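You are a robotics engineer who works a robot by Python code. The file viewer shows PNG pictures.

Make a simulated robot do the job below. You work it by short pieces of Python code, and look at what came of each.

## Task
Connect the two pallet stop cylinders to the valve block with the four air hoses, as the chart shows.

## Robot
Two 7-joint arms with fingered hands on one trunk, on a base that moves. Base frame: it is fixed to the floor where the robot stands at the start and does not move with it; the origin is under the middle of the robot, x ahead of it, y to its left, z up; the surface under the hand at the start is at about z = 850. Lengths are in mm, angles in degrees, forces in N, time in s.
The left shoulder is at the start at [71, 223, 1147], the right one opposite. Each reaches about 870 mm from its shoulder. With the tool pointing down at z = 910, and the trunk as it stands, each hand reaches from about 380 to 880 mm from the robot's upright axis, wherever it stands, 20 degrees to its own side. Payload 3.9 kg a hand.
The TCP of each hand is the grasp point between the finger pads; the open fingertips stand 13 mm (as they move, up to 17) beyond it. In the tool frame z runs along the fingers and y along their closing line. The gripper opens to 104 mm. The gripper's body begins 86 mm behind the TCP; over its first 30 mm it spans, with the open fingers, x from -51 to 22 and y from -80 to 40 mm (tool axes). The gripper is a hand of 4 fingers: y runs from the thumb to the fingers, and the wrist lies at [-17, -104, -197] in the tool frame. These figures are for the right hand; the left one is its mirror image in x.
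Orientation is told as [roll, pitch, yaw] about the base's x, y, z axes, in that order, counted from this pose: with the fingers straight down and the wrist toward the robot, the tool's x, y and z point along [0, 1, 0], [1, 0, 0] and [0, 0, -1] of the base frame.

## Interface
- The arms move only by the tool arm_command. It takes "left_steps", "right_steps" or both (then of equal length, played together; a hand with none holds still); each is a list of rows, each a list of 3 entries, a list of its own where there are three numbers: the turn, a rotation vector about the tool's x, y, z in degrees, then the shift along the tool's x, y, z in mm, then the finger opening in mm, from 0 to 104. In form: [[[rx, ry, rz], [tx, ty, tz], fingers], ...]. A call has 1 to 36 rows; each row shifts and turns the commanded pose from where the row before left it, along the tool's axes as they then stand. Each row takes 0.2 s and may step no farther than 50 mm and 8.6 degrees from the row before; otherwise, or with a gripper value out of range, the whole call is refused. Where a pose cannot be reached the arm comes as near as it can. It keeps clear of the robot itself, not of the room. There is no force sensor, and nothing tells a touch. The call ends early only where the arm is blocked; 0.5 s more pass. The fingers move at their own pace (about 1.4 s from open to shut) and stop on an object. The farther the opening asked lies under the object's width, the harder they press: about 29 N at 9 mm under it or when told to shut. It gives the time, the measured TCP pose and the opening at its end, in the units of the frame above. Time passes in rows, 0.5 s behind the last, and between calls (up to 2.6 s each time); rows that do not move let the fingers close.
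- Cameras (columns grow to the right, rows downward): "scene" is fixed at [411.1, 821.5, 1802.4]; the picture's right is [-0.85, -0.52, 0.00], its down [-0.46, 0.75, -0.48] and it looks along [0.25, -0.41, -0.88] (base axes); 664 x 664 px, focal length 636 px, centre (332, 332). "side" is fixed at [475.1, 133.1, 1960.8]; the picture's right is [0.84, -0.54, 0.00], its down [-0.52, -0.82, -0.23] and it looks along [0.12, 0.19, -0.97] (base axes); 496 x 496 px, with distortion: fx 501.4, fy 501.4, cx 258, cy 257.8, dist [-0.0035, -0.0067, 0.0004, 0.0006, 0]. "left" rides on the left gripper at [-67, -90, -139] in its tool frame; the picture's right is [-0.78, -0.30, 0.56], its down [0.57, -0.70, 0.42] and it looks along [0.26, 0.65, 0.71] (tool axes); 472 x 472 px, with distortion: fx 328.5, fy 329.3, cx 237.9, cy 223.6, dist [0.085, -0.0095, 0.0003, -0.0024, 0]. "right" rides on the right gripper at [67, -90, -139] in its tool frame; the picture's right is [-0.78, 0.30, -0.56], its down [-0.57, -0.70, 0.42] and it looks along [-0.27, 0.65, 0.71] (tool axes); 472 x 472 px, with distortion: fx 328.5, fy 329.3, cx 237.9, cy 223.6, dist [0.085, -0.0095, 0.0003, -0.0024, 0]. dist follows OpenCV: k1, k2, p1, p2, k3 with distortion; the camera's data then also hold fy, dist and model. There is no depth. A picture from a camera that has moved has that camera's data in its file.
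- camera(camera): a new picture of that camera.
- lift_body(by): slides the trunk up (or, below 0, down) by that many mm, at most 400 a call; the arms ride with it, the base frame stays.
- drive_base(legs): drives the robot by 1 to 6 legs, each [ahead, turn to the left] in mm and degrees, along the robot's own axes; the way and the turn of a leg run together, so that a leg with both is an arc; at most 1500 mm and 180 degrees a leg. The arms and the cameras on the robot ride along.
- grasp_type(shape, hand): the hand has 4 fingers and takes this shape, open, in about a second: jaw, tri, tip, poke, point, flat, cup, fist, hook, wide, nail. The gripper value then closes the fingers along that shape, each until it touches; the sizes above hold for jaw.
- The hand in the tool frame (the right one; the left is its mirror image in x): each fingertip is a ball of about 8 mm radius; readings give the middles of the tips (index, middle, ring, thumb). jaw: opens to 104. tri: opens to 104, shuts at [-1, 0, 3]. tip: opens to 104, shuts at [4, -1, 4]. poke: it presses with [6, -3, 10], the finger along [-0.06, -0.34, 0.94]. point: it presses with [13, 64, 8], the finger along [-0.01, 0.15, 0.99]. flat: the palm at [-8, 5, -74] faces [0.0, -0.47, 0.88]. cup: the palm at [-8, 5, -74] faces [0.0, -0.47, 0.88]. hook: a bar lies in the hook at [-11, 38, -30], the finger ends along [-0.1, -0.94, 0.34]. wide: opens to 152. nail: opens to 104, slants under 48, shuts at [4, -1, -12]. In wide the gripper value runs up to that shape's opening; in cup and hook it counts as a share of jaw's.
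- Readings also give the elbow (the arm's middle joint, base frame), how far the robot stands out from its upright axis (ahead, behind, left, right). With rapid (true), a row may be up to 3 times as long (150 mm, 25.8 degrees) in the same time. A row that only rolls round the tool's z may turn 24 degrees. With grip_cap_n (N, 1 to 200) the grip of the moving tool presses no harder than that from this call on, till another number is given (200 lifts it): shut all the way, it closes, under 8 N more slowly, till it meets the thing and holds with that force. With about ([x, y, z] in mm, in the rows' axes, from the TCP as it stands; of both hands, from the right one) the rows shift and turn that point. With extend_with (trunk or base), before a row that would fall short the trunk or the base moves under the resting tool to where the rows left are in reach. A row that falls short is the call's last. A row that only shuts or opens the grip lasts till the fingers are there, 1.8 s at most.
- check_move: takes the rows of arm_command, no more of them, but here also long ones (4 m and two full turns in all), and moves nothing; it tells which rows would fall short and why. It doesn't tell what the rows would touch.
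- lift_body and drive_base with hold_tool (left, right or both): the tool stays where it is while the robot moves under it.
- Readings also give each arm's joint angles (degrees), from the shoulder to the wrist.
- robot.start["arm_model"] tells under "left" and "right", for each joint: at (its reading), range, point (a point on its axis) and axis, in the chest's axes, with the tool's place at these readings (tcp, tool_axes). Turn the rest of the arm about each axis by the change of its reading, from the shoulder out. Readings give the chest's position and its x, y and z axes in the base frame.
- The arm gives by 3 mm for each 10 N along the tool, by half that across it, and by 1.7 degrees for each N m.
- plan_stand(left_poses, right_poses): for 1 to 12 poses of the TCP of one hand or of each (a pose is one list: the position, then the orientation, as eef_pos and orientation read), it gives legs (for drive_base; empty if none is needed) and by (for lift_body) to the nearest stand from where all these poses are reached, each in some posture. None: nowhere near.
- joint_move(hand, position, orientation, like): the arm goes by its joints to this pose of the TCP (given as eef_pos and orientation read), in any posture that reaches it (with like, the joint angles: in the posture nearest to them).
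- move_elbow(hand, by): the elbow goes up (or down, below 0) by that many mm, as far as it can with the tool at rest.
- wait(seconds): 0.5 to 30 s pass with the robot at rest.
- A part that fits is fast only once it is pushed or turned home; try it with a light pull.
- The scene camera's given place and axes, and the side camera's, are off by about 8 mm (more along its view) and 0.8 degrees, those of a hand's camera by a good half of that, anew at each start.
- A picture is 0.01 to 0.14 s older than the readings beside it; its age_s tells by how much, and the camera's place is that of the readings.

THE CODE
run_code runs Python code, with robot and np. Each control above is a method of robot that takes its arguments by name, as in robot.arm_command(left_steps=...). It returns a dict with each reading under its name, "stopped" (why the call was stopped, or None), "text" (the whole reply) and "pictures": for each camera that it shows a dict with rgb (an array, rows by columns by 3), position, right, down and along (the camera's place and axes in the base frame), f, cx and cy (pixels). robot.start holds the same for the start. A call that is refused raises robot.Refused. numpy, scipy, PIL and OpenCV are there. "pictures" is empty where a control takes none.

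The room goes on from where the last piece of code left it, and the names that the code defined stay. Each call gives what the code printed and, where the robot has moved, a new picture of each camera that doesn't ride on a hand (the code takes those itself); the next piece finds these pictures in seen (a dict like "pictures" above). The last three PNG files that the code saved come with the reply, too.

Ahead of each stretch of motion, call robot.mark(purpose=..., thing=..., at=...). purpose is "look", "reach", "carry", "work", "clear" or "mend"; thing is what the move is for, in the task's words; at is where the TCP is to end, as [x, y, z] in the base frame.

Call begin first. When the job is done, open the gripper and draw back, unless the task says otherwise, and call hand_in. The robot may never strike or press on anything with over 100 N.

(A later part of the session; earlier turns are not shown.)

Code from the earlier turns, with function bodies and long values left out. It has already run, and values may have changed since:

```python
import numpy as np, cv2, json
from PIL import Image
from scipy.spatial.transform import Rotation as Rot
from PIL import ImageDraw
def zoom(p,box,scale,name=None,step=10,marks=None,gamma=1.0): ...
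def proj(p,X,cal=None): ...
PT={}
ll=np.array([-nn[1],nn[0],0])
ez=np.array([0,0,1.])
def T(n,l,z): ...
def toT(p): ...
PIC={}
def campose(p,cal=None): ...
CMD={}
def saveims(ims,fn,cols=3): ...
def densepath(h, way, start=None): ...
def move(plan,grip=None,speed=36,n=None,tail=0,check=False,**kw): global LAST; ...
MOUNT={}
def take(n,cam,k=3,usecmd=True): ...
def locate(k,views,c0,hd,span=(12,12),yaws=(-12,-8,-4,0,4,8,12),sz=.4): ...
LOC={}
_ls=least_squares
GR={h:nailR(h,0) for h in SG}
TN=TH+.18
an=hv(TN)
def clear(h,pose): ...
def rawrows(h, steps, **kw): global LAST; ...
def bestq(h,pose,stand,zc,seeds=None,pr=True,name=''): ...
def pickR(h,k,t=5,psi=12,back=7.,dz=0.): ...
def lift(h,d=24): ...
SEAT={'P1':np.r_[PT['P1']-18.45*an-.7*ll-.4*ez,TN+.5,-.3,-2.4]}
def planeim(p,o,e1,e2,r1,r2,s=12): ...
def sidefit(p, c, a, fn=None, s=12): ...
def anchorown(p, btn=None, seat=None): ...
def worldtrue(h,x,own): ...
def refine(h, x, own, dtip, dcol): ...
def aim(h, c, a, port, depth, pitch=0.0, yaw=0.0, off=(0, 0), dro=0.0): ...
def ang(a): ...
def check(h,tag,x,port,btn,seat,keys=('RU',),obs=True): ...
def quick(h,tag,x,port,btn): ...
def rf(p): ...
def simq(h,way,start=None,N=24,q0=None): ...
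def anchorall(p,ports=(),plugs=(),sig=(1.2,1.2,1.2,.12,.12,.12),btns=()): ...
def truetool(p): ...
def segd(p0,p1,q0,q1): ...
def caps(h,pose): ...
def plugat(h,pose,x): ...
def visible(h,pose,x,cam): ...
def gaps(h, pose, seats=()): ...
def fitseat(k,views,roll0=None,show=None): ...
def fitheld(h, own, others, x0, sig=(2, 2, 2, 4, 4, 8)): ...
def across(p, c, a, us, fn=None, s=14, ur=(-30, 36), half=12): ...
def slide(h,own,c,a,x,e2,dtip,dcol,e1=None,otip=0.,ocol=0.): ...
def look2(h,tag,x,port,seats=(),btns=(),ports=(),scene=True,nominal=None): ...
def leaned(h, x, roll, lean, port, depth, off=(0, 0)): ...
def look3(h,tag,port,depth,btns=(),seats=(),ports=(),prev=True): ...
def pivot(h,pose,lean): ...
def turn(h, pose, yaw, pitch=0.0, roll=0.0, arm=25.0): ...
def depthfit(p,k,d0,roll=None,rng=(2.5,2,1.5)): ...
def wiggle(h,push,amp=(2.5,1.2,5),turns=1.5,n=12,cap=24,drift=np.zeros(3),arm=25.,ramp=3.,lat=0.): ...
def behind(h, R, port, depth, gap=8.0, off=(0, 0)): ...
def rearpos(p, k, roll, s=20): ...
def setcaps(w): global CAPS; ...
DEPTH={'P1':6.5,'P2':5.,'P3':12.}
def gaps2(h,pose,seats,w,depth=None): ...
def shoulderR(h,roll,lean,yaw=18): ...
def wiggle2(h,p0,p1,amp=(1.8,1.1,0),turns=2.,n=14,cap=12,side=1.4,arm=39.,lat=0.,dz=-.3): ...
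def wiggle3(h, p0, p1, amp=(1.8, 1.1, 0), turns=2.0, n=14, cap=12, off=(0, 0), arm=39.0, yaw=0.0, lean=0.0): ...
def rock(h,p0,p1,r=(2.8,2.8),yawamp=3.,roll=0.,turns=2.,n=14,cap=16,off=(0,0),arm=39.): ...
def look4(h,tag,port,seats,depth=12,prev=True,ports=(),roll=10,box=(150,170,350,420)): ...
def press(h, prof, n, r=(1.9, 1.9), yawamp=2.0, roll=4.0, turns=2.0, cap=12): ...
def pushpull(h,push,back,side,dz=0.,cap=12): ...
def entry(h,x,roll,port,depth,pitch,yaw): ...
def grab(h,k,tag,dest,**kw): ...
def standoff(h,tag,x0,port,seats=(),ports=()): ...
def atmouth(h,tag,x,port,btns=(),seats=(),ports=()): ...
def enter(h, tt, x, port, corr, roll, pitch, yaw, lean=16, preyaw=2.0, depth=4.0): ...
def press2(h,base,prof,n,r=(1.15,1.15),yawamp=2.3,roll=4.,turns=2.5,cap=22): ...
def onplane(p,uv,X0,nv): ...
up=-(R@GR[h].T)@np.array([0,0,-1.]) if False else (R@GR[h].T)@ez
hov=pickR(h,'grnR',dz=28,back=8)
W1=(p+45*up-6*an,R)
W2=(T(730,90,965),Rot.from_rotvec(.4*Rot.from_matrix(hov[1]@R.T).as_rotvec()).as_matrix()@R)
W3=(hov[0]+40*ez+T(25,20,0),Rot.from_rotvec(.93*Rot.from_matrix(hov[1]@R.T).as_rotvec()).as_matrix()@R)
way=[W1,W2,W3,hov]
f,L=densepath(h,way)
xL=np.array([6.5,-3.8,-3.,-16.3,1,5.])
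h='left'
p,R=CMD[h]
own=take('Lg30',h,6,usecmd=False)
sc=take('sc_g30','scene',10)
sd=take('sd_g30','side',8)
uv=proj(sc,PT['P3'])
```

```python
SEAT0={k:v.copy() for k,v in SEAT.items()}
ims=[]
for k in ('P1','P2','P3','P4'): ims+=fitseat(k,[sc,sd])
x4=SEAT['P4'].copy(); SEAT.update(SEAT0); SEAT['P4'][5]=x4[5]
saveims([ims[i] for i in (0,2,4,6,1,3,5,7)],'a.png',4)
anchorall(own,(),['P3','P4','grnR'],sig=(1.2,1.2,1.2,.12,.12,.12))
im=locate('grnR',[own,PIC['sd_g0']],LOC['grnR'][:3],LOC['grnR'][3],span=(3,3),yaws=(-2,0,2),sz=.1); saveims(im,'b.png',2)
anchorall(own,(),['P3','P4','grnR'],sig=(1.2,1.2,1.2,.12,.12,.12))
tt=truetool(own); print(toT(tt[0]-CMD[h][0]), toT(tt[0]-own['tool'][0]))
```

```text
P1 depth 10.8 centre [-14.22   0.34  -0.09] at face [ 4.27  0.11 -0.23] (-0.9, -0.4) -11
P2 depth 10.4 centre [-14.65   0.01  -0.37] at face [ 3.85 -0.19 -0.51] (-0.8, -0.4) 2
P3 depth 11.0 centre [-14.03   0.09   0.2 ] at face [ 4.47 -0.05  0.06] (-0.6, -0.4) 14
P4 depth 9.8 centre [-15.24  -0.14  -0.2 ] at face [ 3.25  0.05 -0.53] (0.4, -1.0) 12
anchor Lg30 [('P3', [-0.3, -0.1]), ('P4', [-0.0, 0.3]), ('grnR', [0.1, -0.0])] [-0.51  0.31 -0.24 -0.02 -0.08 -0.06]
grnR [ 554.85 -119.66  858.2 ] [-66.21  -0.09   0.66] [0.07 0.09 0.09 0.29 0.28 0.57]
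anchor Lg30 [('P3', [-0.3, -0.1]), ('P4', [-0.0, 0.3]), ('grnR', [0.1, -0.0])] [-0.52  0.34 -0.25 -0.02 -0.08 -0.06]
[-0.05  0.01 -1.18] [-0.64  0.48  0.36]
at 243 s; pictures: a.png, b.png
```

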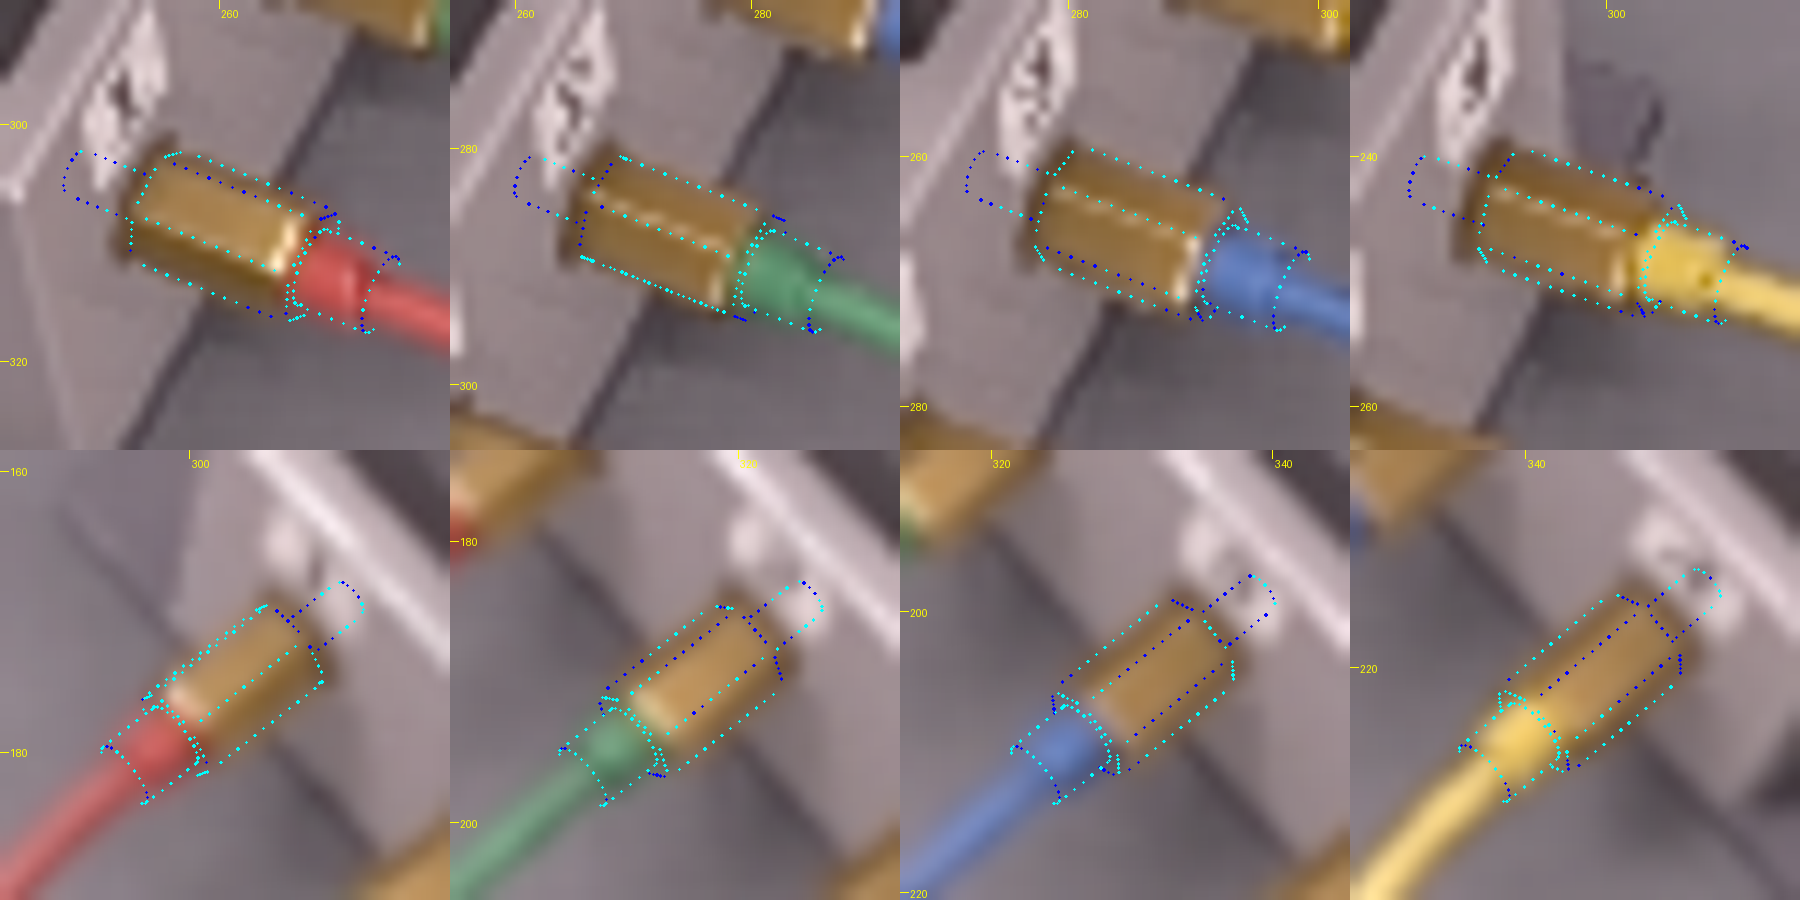

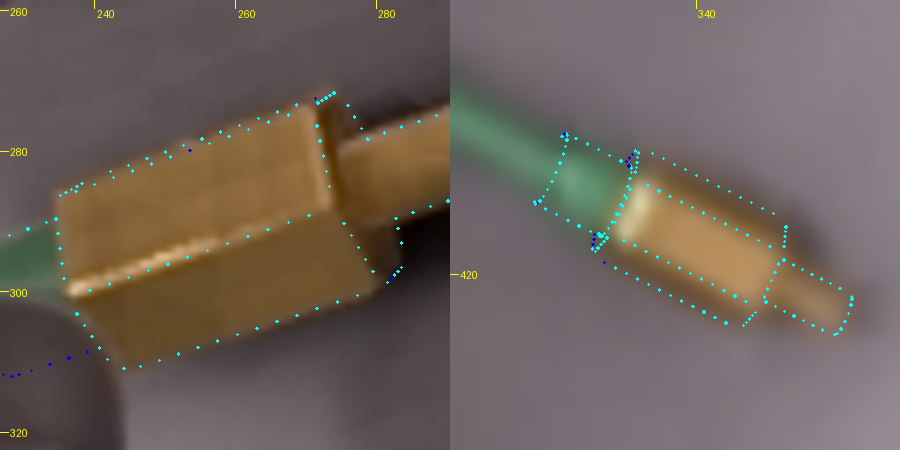

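```python
def strips(p,keys,fn=None,s=14,ur=(-45,8)):
    out=[]
    for k in keys:
        cam=campose(p)[0]; d=cam-PT[k]; d-=an*(d@an); d/=np.linalg.norm(d); e=np.cross(d,an)
        im,U,V=planeim(p,PT[k]+6*d,an,e,ur,(-11,11),s); g=Image.fromarray((255*(im/255.)**.7).astype(np.uint8)); dr=ImageDraw.Draw(g)
        for u in (-25,-1): X=(u-ur[0])*s; dr.line([(X,0),(X,40)],fill=(0,255,255)); dr.line([(X,g.height-40),(X,g.height)],fill=(0,255,255))
        dr.text((5,5),k,fill=(255,255,0)); out.append(np.array(g))
    return out
sc=take('sc_g30','scene',20); sd=take('sd_g30','side',20)
a=strips(sc,['P1','P2','P3','P4'],s=10); b=strips(sd,['P1','P2','P3','P4'],s=10)
saveims([x for pr in zip(a,b) for x in pr],'a.png',2)
zoom(own,(0,20,130,110),8,'b.png',step=20,gamma=.8)
```

```text
at 243 s; pictures: a.png, b.png
```

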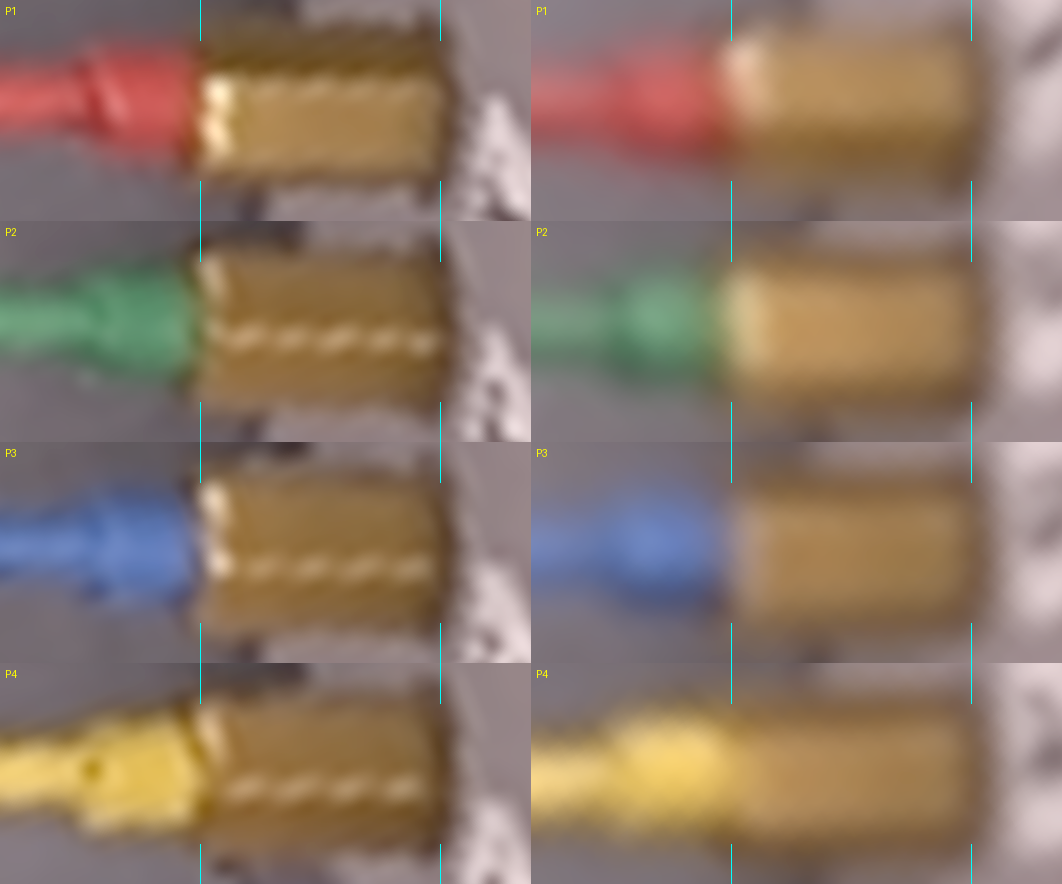

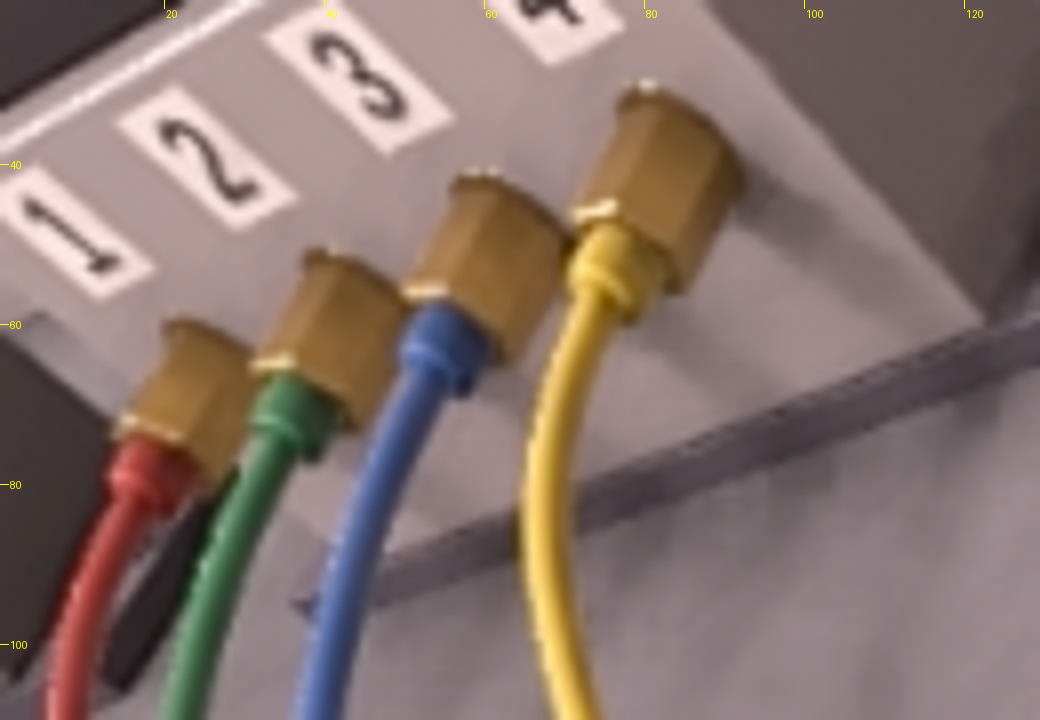

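```python
h='left'; CMD[h]=truetool(own)
robot.mark(purpose='reach',thing='green hose free plug',at=list(pickR(h,'grnR',back=8)[0]))
xg=grab(h,'grnR','g3',('green hose plug to EXIT STOP UP',entry(h,xL,0,'EU',-26,15,-1)[0]),back=8)
```

```text
left pinch [ 552.1  -111.82  859.19] err [0.43 0.59 0.71] [ 0.24  0.31 -0.19] w 26.5 tips [-9.0, 20.0, -11.7] [-0.3, -22.2, -13.2] q [-16.  13. -39. 108. -35. -87.  96.]
t 244.2 stopped None
left pinch [ 553.01 -112.23  859.5 ] err [1.38 0.16 1.01] [ 0.17  0.1  -0.19] w 13.7 tips [-8.0, 12.7, -12.4] [-0.5, -16.4, -14.6] q [-16.  13. -39. 109. -35. -87.  96.]
t 245.5 stopped None
Lg31 plug [  7.81  -3.68  -0.93 -13.44  -5.69   3.19] sd [0.27 0.41 0.59 0.43 0.71 0.68] tip [32.01 -9.46 -3.41]
   fingertips [[4.0, 13.7, 0.4], [-3.5, -15.4, 2.6]] w 13.7
left pinch [ 551.89 -113.2   883.6 ] err [ 0.24 -0.8   1.11] [ 0.24  0.17 -0.19] w 11.1 tips [-7.9, 10.9, -11.6] [-0.1, -15.8, -13.6] q [-16.  13. -38. 112. -35. -90.  94.]
t 246.5 stopped None
Lg32 plug [  6.24  -3.58  -4.77 -13.51  -5.82   2.31] sd [0.28 0.46 0.7  0.45 0.74 0.68] tip [30.42 -9.39 -7.31]
   fingertips [[3.9, 11.9, -0.4], [-3.9, -14.8, 1.6]] w 11.1
at 246 s; pictures: scene, side, a.png
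```

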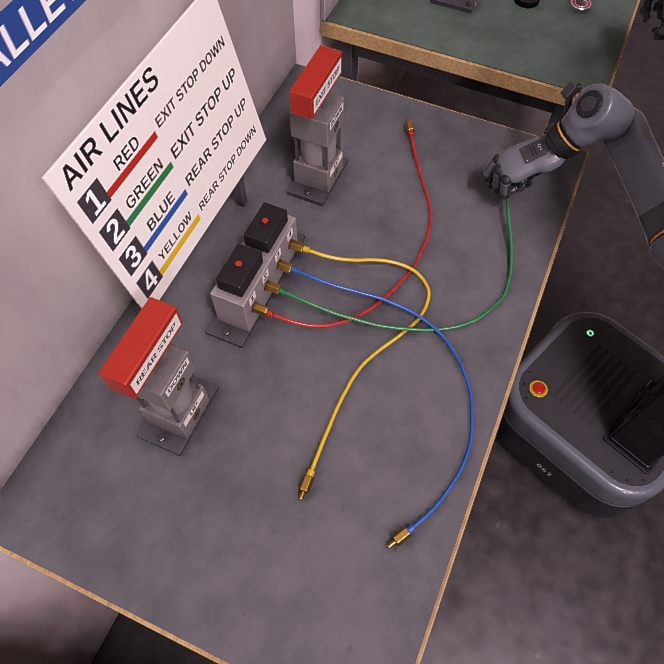

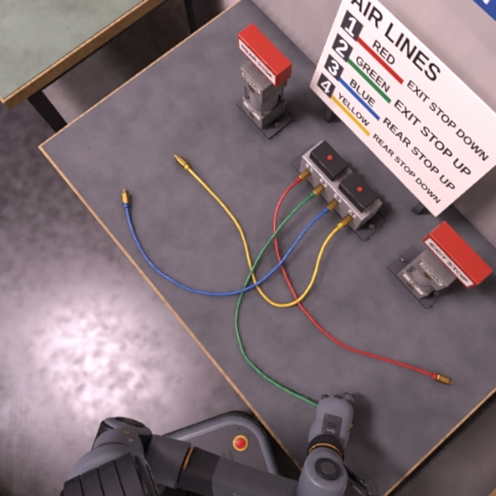

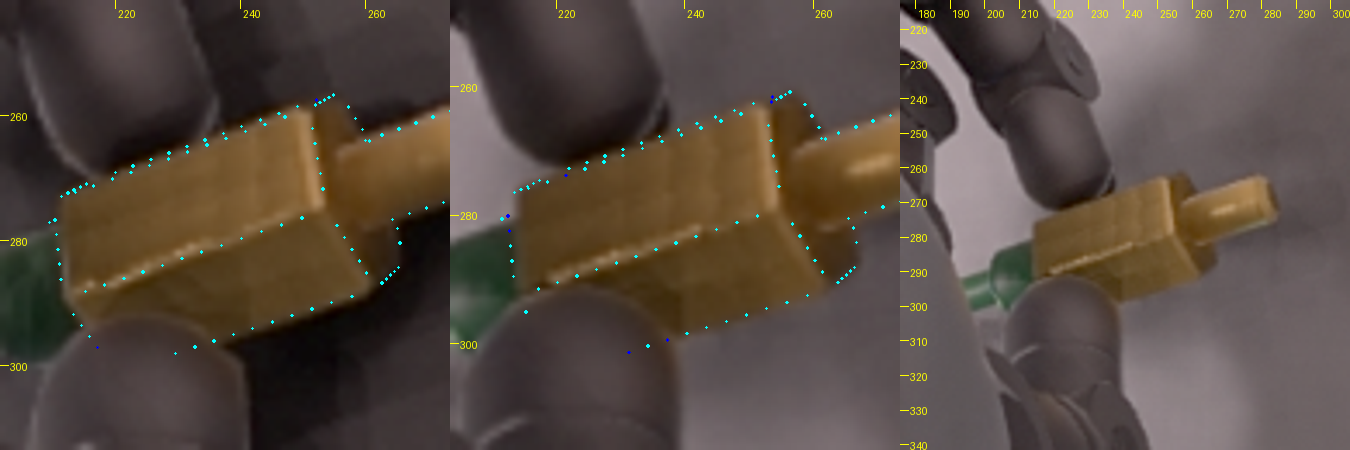

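```python
xg0=np.array([6.5,-3.8,-3.5,-15.,-1,3.])
p,R=CMD[h]
SO=entry(h,xg0,-5,'EU',-24,14,-1); SO=(SO[0]+12*ez,SO[1])
def mid(s,X): return (X-0*ez, Rot.from_rotvec(s*Rot.from_matrix(SO[1]@R.T).as_rotvec()).as_matrix()@R)
print(toT(p),toT(SO[0]))
way=[mid(.25,T(590,-105,892)),mid(.6,T(665,-65,900)),mid(.92,SO[0]-50*an-8*ll+5*ez),SO]
simq(h,way); f,L=densepath(h,way)
for u in (.7,.8,.9,1): print(u,gaps2(h,f(u),[],10))
print(visible(h,SO,xg0,campose(sc)[0]),visible(h,SO,xg0,campose(sd)[0]),clear(h,SO))
# what the own camera would see
c,Rc=MOUNT[h]; print(toT(SO[0]+SO[1]@c))
```

```text
[ 550.53 -109.48  870.19] [796.1   -7.99 877.22]
  0.12 [-13.   8. -35. 110. -38. -95.  98.] 0.0 elbow [ 231.   87. 1041.] tcp [ 571. -109.  885.]
  0.25 [ -9.   3. -31. 105. -41. -98. 102.] 0.0 elbow [ 244.   59. 1037.] tcp [ 596. -103.  893.]
  0.38 [  -4.   -1.  -25.  100.  -42. -100.  106.] 0.0 elbow [ 263.   36. 1037.] tcp [625. -89. 898.]
  0.50 [   1.   -3.  -18.   95.  -43. -102.  111.] 0.0 elbow [ 287.   18. 1040.] tcp [657. -70. 900.]
  0.62 [   7.   -4.  -11.   87.  -43. -102.  117.] 0.0 elbow [ 315.    2. 1045.] tcp [689. -50. 897.]
  0.75 [  14.   -4.   -4.   77.  -42. -102.  124.] 0.0 elbow [ 348.   -9. 1055.] tcp [722. -27. 888.]
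  0.88 [  22.   -3.    2.   66.  -40. -100.  130.] 0.0 elbow [ 386.  -19. 1070.] tcp [757. -13. 881.]
  1.00 [ 32.   0.   6.  52. -38. -97. 135.] 0.0 elbow [ 429.  -28. 1096.] tcp [796.  -8. 877.]
0.7 {'chart': 206.1}
0.8 {'chart': 170.3}
0.9 {'chart': 135.0}
1 {'chart': 99.3}
[np.float64(13.8), np.float64(8.2), np.float64(1.5), np.float64(-6.1), np.float64(-4.6)] [np.float64(6.7), np.float64(1.4), np.float64(-4.7), np.float64(-10.7), np.float64(-2.6)] {'idxDIP': [801.0, 19.0, 897.0], 'idxPIP': [794.0, 34.0, 917.0], 'midPIP': [777.0, 15.0, 903.0], 'thIP': [804.0, -44.0, 894.0], 'thMCP': [806.0, -56.0, 928.0], 'idxMCPfront': [794.0, 5.0, 964.0], 'thBase': [796.0, -33.0, 970.0], 'chart gap': 99.3, 'cam': [849.0, -100.0, 1039.0], 'wrist': [756.0, -129.0, 1061.0]}
[ 845.24  -90.61 1027.82]
at 246 s; pictures: none, as the robot has not moved
```

```python
SO=entry(h,xg0,-5,'EU',-36,14,-1); SO=(SO[0]+14*ez,SO[1])
way=[mid(.25,T(588,-105,890)),mid(.6,T(660,-66,897)),mid(.92,SO[0]-48*an-8*ll+5*ez),SO]
robot.mark(purpose='carry',thing='green hose plug to EXIT STOP UP',at=list(SO[0]))
move({h:way},grip_cap_n=9)
own,c,a,xg,e1,e2=standoff(h,'g33',xg0,'EU',seats=['P3','P4'],ports=['EU','ED'])
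```

```text
left pinch [787.48 -10.65 891.41] err [ 2.47 -1.59 -0.42] [ 0.12  0.23 -0.5 ] w 9.4 tips [-7.9, 10.9, -11.6] [0.3, -14.8, -13.4] q [  29.    5.   -5.   57.  -28. -102.  138.]
t 249.3 stopped None
anchor Lg33 [('P3', [-0.2, -0.3]), ('P4', [0.1, 0.2])] [-0.36 -0.5  -0.33  0.06 -0.03 -0.02]
true-cmd [ 1.84 -0.9   0.37] true-read [-0.18  0.37  0.76] tips [[3.9, 11.9, -0.4], [-4.3, -13.8, 1.4]]
[  6.45  -3.56  -4.98 -17.54   1.55  -2.11] tip [-34.16  -2.2   13.76] (-4.4, 16.1)
across Lg33 dir [-0.09  0.85  0.51] [(17, -0.29, 5.0), (19, -0.44, 4.6), (21, -0.52, 4.4), (23, -0.42, 4.7)]
across sc_g33 dir [-0.23 -0.77  0.59] [(17, -0.4, 7.7), (19, -0.65, 8.6), (21, -0.7, 8.0), (23, -0.91, 8.9)]
at 249 s; pictures: scene, side, a.png, b.png
```

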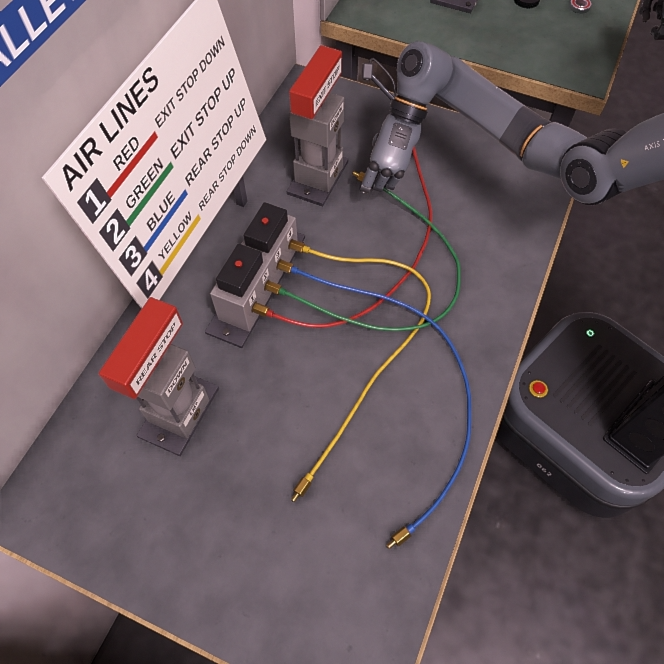

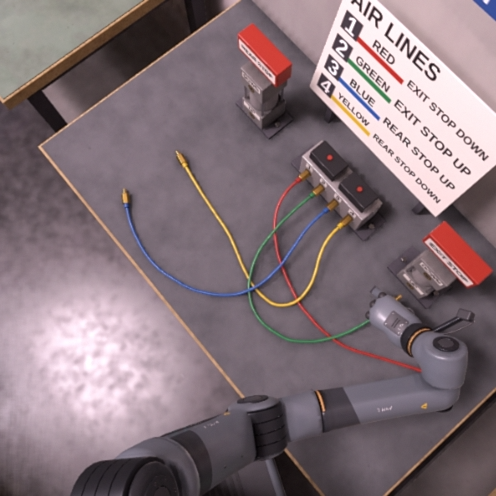

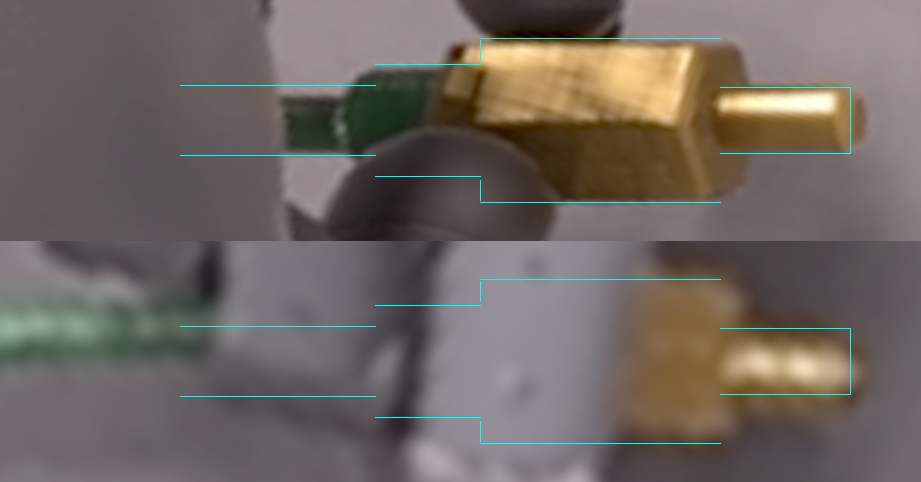

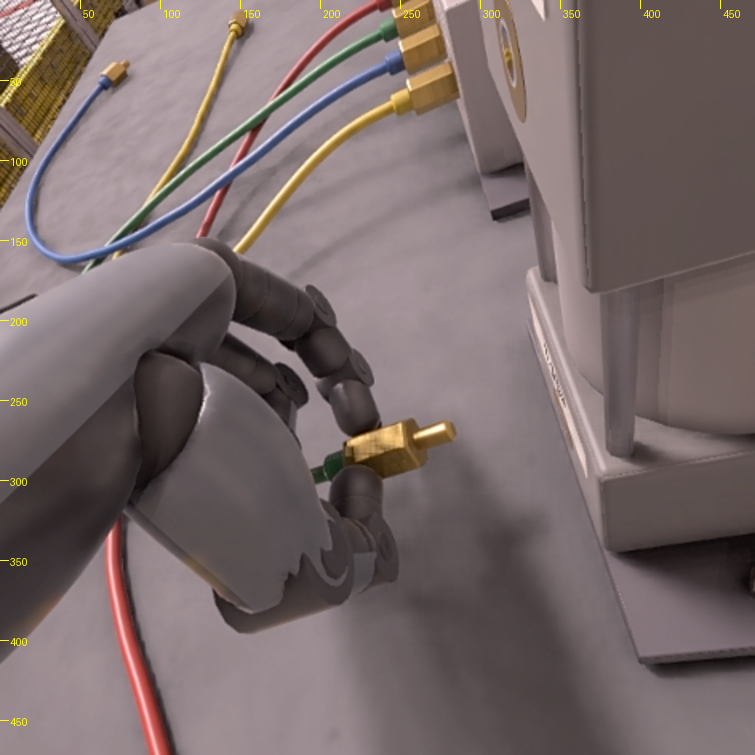

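```python
own=take('Lg33',h,14,usecmd=False); anchorall(own,(),['P3','P4'],sig=(1.3,1.3,1.3,.15,.15,.15))
def ringpts(p,k,r=9.5,off=0.): return [proj(p,PT[k]+off*an+r*(np.cos(t)*ll+np.sin(t)*ez)) for t in np.radians(np.arange(0,360,45))]
print(proj(own,PT['EU']),proj(own,PT['ED']))
a1=np.array(zoom(own,(310,200,400,350),5,None,step=10,gamma=.7)); a2=np.array(zoom(own,(310,200,400,350),5,None,step=10,gamma=.7,marks=ringpts(own,'EU')))
a3=np.array(zoom(own,(280,0,370,150),5,None,step=10,gamma=.7,marks=ringpts(own,'ED')))
saveims([a1,a2,a3],'a.png',3)
sc=take('sc_g33','scene',16); sd=take('sd_g33','side',16)
uv=proj(sc,PT['EU']); b1=np.array(zoom(sc,(uv[0]-30,uv[1]-70,uv[0]+50,uv[1]+30),8,None,gamma=.7)); b2=np.array(zoom(sc,(uv[0]-30,uv[1]-70,uv[0]+50,uv[1]+30),8,None,gamma=.7,marks=[uv,proj(sc,PT['ED'])]))
saveims([b1,b2],'b.png',2)
```

```text
anchor Lg33 [('P3', [-0.2, -0.3]), ('P4', [0.1, 0.2])] [-0.37 -0.5  -0.33  0.06 -0.03 -0.02]
[353.44 262.82] [321.55  33.09]
at 249 s; pictures: a.png, b.png
```

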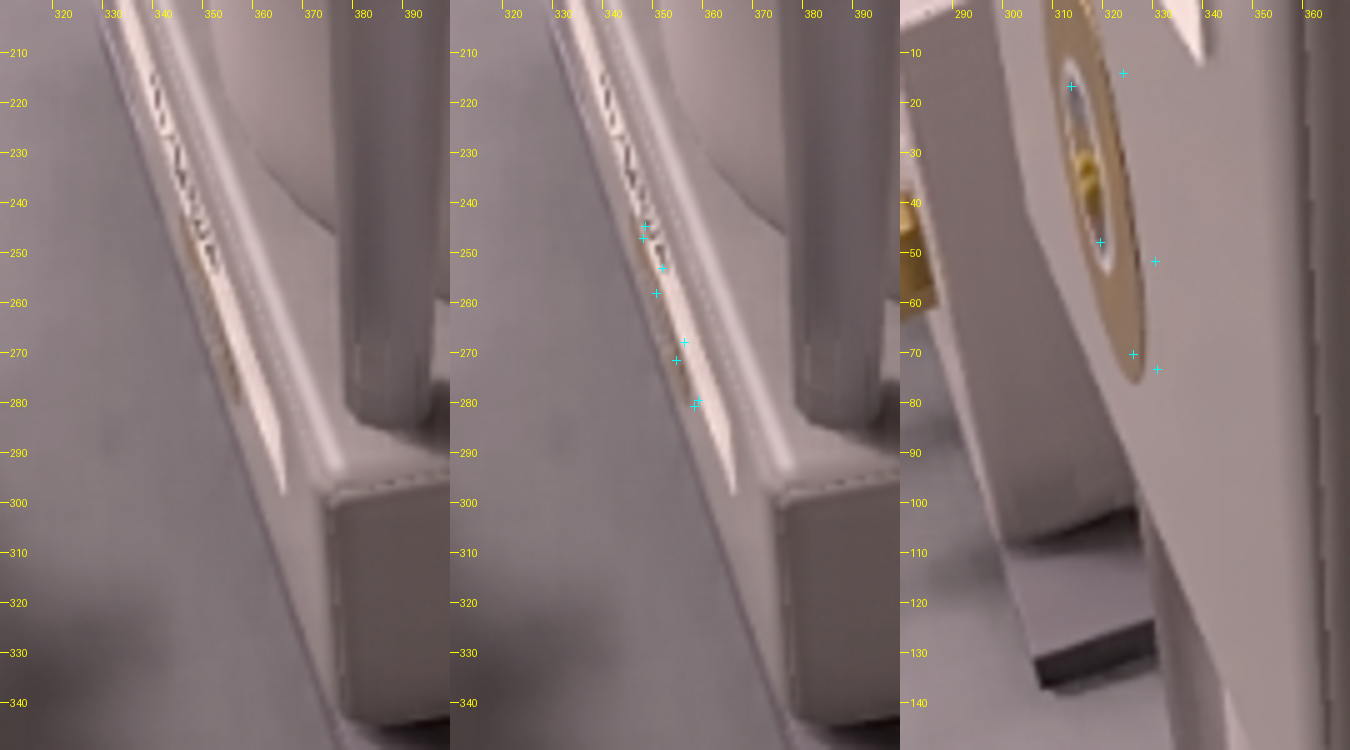

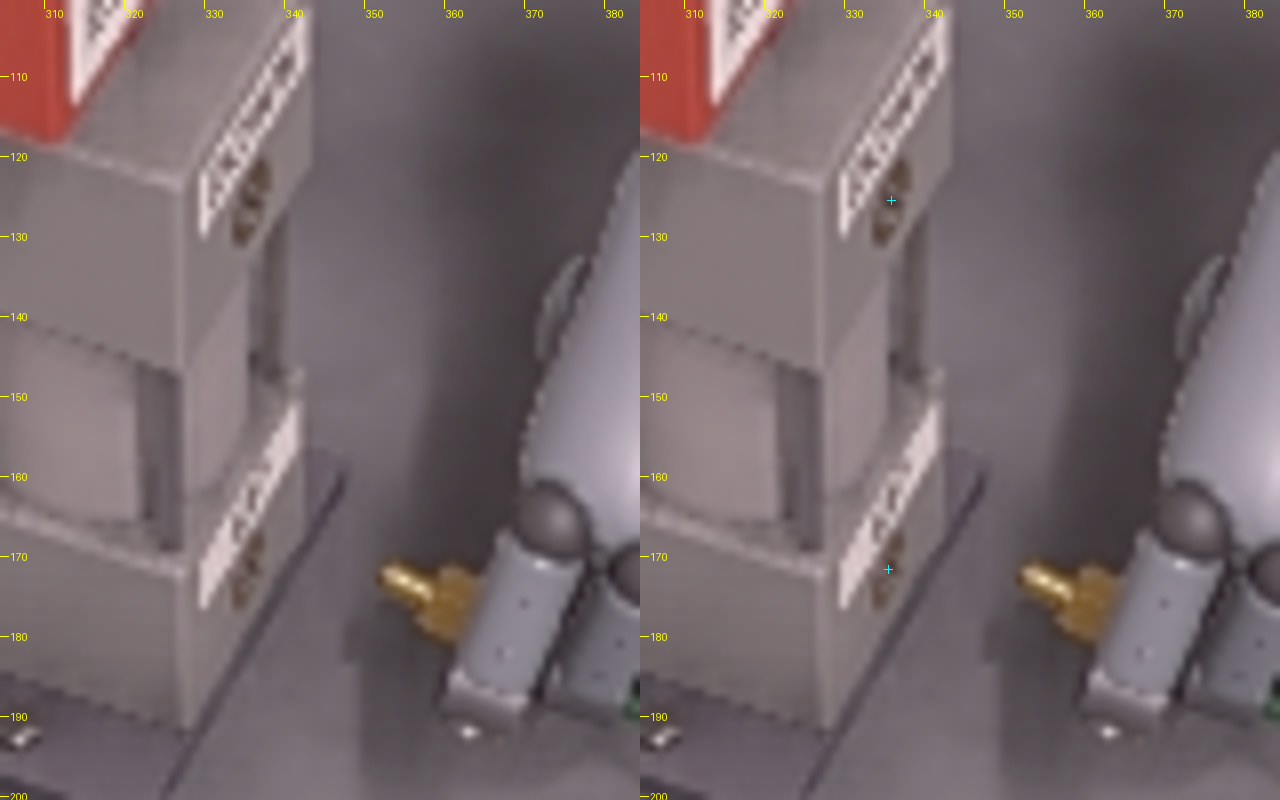

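```python
def anchorpts(p,ob,sig=(1.3,1.3,1.3,.15,.15,.15)):
    def f(d):
        p['dev']=d; return np.r_[np.concatenate([(proj(p,X)-np.array(uv))/s for X,uv,s in ob]),d/np.array(sig)]
    p['dev']=_ls(f,np.zeros(6)).x; print('anchor',p['name'],[(proj(p,X)-np.array(uv)).round(1).tolist() for X,uv,s in ob],p['dev'])
far=[(SEAT[k][:3],proj(own,SEAT[k][:3]),1.5) for k in ('P3','P4')]
anchorpts(own,[(PT['EU'],(351.6,261.3),.3),(PT['ED'],(317.5,33.5),.7)]+far)
tt=truetool(own); print('true-cmd',toT(tt[0]-CMD[h][0]))
c,a,xg,ims=fitheld(h,own,[sc,sd],xg,sig=(1.2,1.2,1.2,3,3,8)); print(xg,'tip',toT(c+25*a-PT['EU']),ang(a))
i1,e1,o1=across(own,c,a,(17,19,21,23),s=10,ur=(-70,32)); i2,e2,o2=across(sc,c,a,(8,10,17,19,21,23),s=10,ur=(-70,32)); i3,e3,o3=across(sd,c,a,(17,19,21,23),s=10,ur=(-70,32)); saveims([i1,i2,i3],'a.png',1)
saveims(ims,'b.png',3)
```

```text
anchor Lg33 [[-0.0, 0.1], [0.2, -0.1], [-0.7, -0.2], [-0.8, -0.3]] [ 0.35 -0.06 -1.41  0.01 -0.08  0.01]
true-cmd [ 2.45 -2.09  0.68]
[  6.05  -2.93  -5.88 -17.28   1.13  -1.83] tip [-33.77  -2.64  12.91] (-4.0, 15.6)
across Lg33 dir [-0.09  0.85  0.51] [(17, -0.36, 4.9), (19, -0.5, 4.6), (21, -0.58, 4.4), (23, -0.51, 4.6)]
across sc_g33 dir [-0.22 -0.77  0.59] [(8, 0.22, 10.1), (10, 0.49, 9.0), (17, -0.2, 8.0), (19, -0.41, 8.3), (21, -0.53, 7.9), (23, -0.73, 8.6)]
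across sd_g33 dir [-0.08 -1.    0.05] [(17, -0.4, 9.0), (19, -0.24, 9.3), (21, -0.28, 8.9), (23, -0.5, 8.6)]
at 249 s; pictures: a.png, b.png
```

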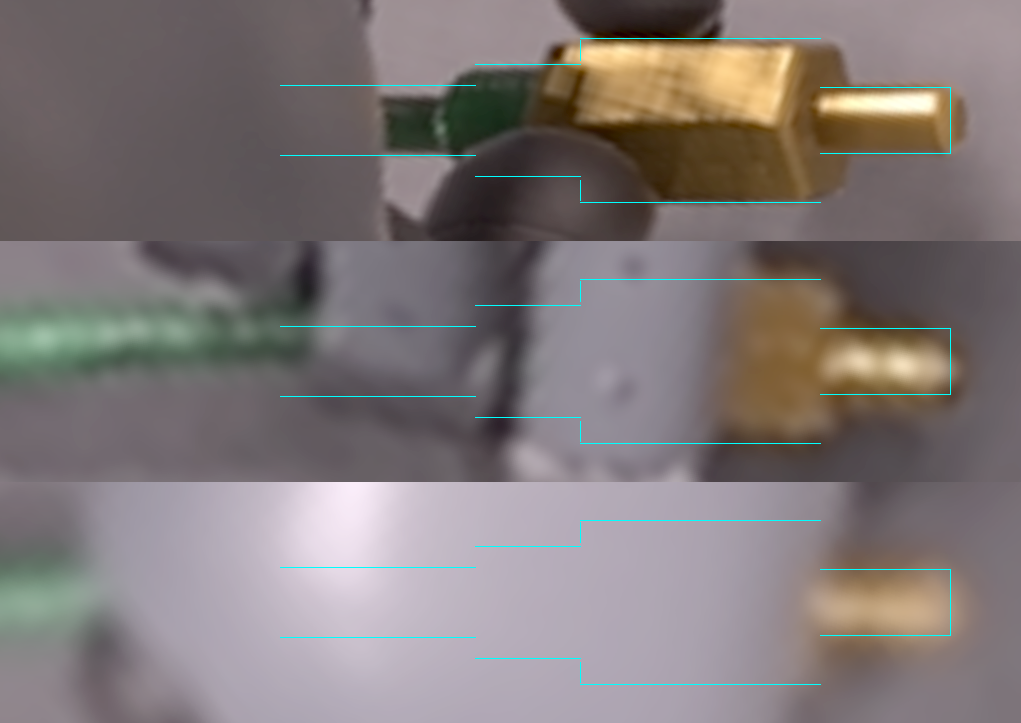

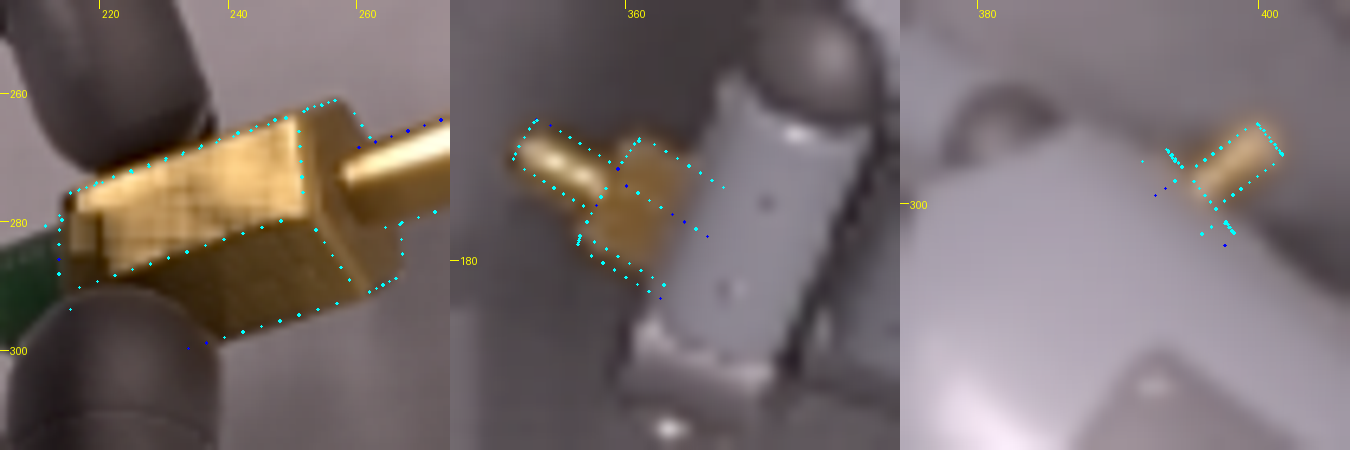

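```python
c2,a2,xg2=slide(h,own,c,a,xg,e2,-.5,2.0); print(xg2,toT(c2+25*a2-PT['EU']),ang(a2))
# corner features of the cylinder for later anchoring
def rayat(p,uv,X0,nv): return onplane(p,uv,X0,nv)
FE={'loTop':rayat(own,(375.5,298),T(853,-46,904),ll),'loBot':rayat(own,(379,344.5),T(853,-46,860),ll)}
print({k:toT(v) for k,v in FE.items()})
E=aim(h,c2,a2,'EU',-3,4,-1); 
print(gaps2(h,E,[],9), visible(h,E,xg2,campose(sc)[0]), visible(h,E,xg2,campose(sd)[0]), clear(h,E))
c_,a_=plugat(h,truetool(own),xg2); print(toT(c_-c2))
W=aim(h,c2,a2,'EU',-14,7,-1,off=(0,3)); simq(h,[W,E],N=6)
```

```text
[  6.51  -3.51  -5.02 -15.42  -2.61  -1.83] [-33.01  -2.22  12.34] (-1.7, 12.1)
{'loTop': array([854.43, -46.  , 915.52]), 'loBot': array([854.33, -46.  , 861.62])}
{'chart': 54.5} [np.float64(6.8), np.float64(1.2), np.float64(-5.2), np.float64(-7.9), np.float64(-8.5)] [np.float64(-6.7), np.float64(-10.6), np.float64(-11.8), np.float64(-7.2), np.float64(-8.4)] {'idxDIP': [820.0, 21.0, 891.0], 'idxPIP': [816.0, 35.0, 912.0], 'midPIP': [797.0, 17.0, 901.0], 'thIP': [823.0, -42.0, 888.0], 'thMCP': [830.0, -54.0, 921.0], 'idxMCPfront': [822.0, 6.0, 958.0], 'thBase': [826.0, -31.0, 964.0], 'chart gap': 54.5, 'cam': [888.0, -98.0, 1025.0], 'wrist': [800.0, -128.0, 1059.0]}
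[0. 0. 0.]
  0.50 [  35.    5.   -2.   48.  -27. -101.  137.] 0.0 elbow [ 450.  -15. 1106.] tcp [798.  -6. 874.]
  1.00 [ 43.   6.  -0.  35. -24. -99. 136.] 0.0 elbow [ 478.  -29. 1136.] tcp [812.  -6. 872.]
at 249 s; pictures: none, as the robot has not moved
```

```python
robot.mark(purpose='carry',thing='green hose plug to EXIT STOP UP',at=list(E[0]))
move({h:[W,E]},n=6)
own=take('Lg34',h,10,usecmd=False); print('by readings',toT(plugat(h,own['tool'],xg2)[0]+25*plugat(h,own['tool'],xg2)[1]-PT['EU']))
sc=take('sc_g34','scene',14); sd=take('sd_g34','side',10)
zoom(own,(0,0,472,472),2,'a.png',step=50,gamma=.7,marks=[proj(own,X) for X in FE.values()])
uv=proj(sc,PT['EU']); zoom(sc,(uv[0]-20,uv[1]-25,uv[0]+50,uv[1]+30),12,'b.png',gamma=.7,marks=[uv])
```

```text
left pinch [816.95  -9.12 885.47] err [ 2.09 -1.77  1.01] [ 0.39 -0.06 -0.39] w 9.4 tips [-7.9, 10.9, -11.6] [0.3, -14.8, -13.4] q [ 44.   7.  -3.  34. -22. -99. 137.]
t 250.8 stopped None
by readings [-3.89  0.47  0.9 ]
at 251 s; pictures: scene, side, a.png, b.png
```

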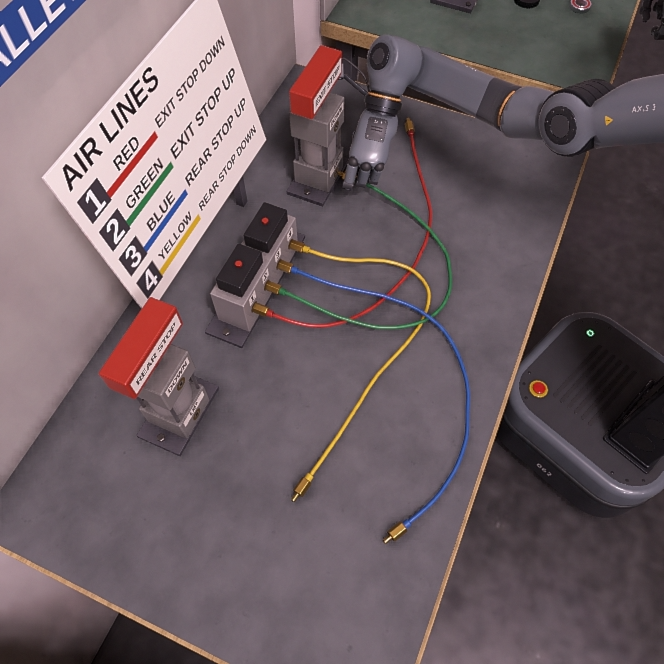

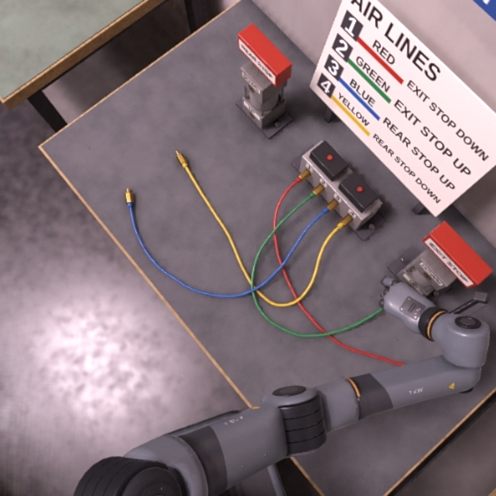

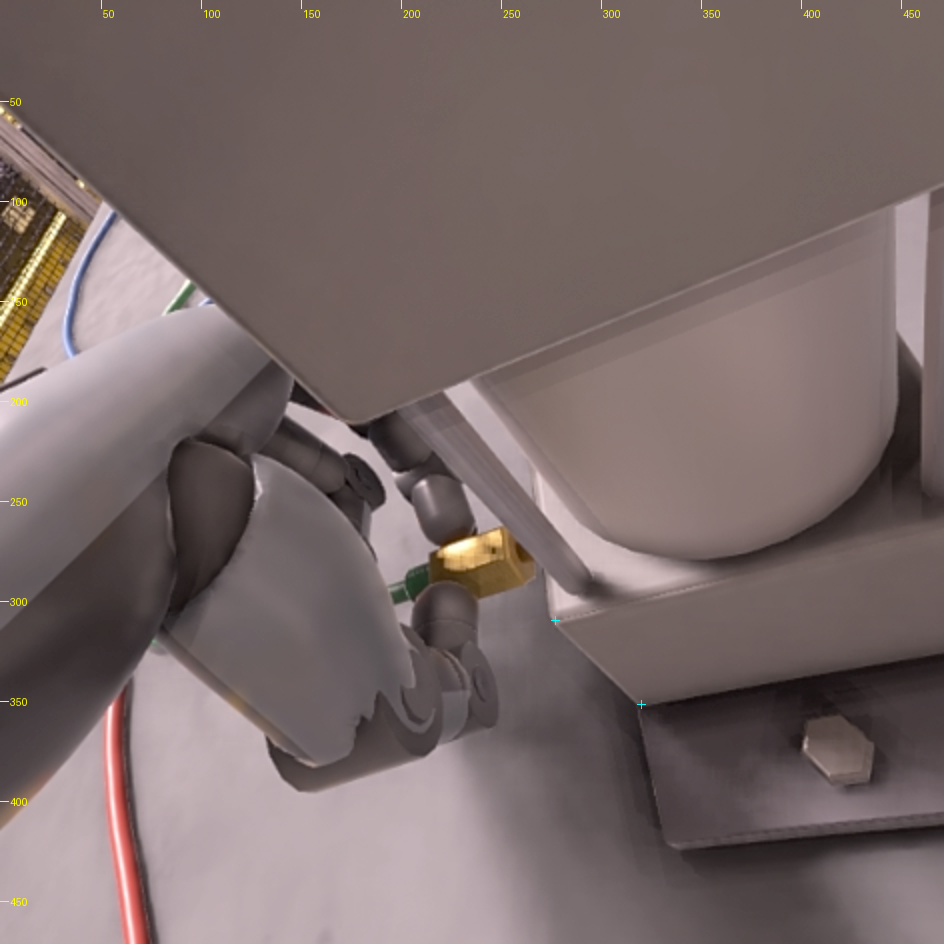

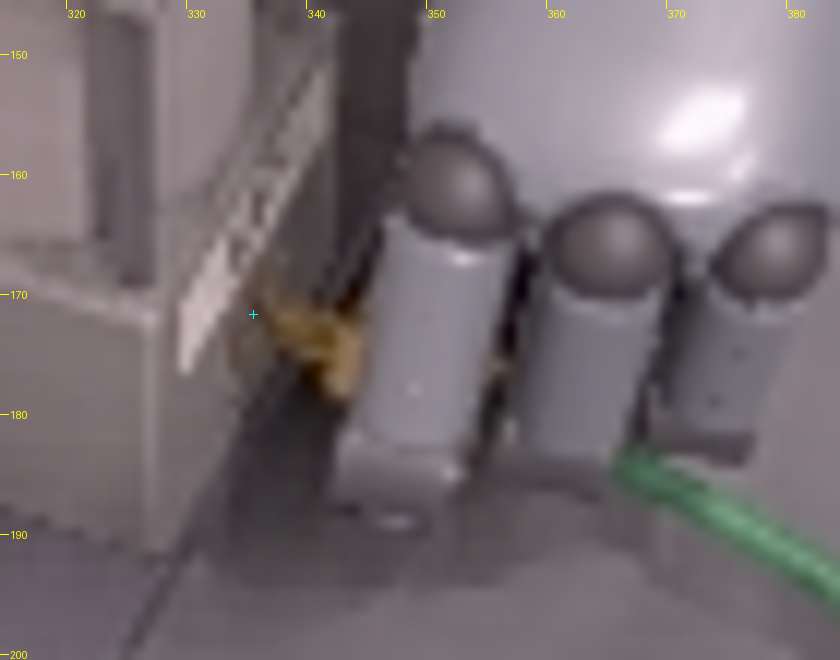

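```python
def tiles(lst,fn,r=12,s=14,cols=4):
    saveims([np.array(zoom(p,(int(u)-r,int(v)-r,int(u)+r,int(v)+r),s,None,step=4,gamma=.7,marks=[(u,v)])) for p,(u,v) in lst],fn,cols)
p3=PIC['Lg33']
tiles([(p3,(375.5,298)),(p3,(379,344.5)),(p3,(401,412)),(p3,(369,182)),(own,(277,310)),(own,(320,352)),(own,(337,422)),(own,(177,211))],'a.png',r=16,s=13)
```

```text
at 251 s; pictures: a.png
```

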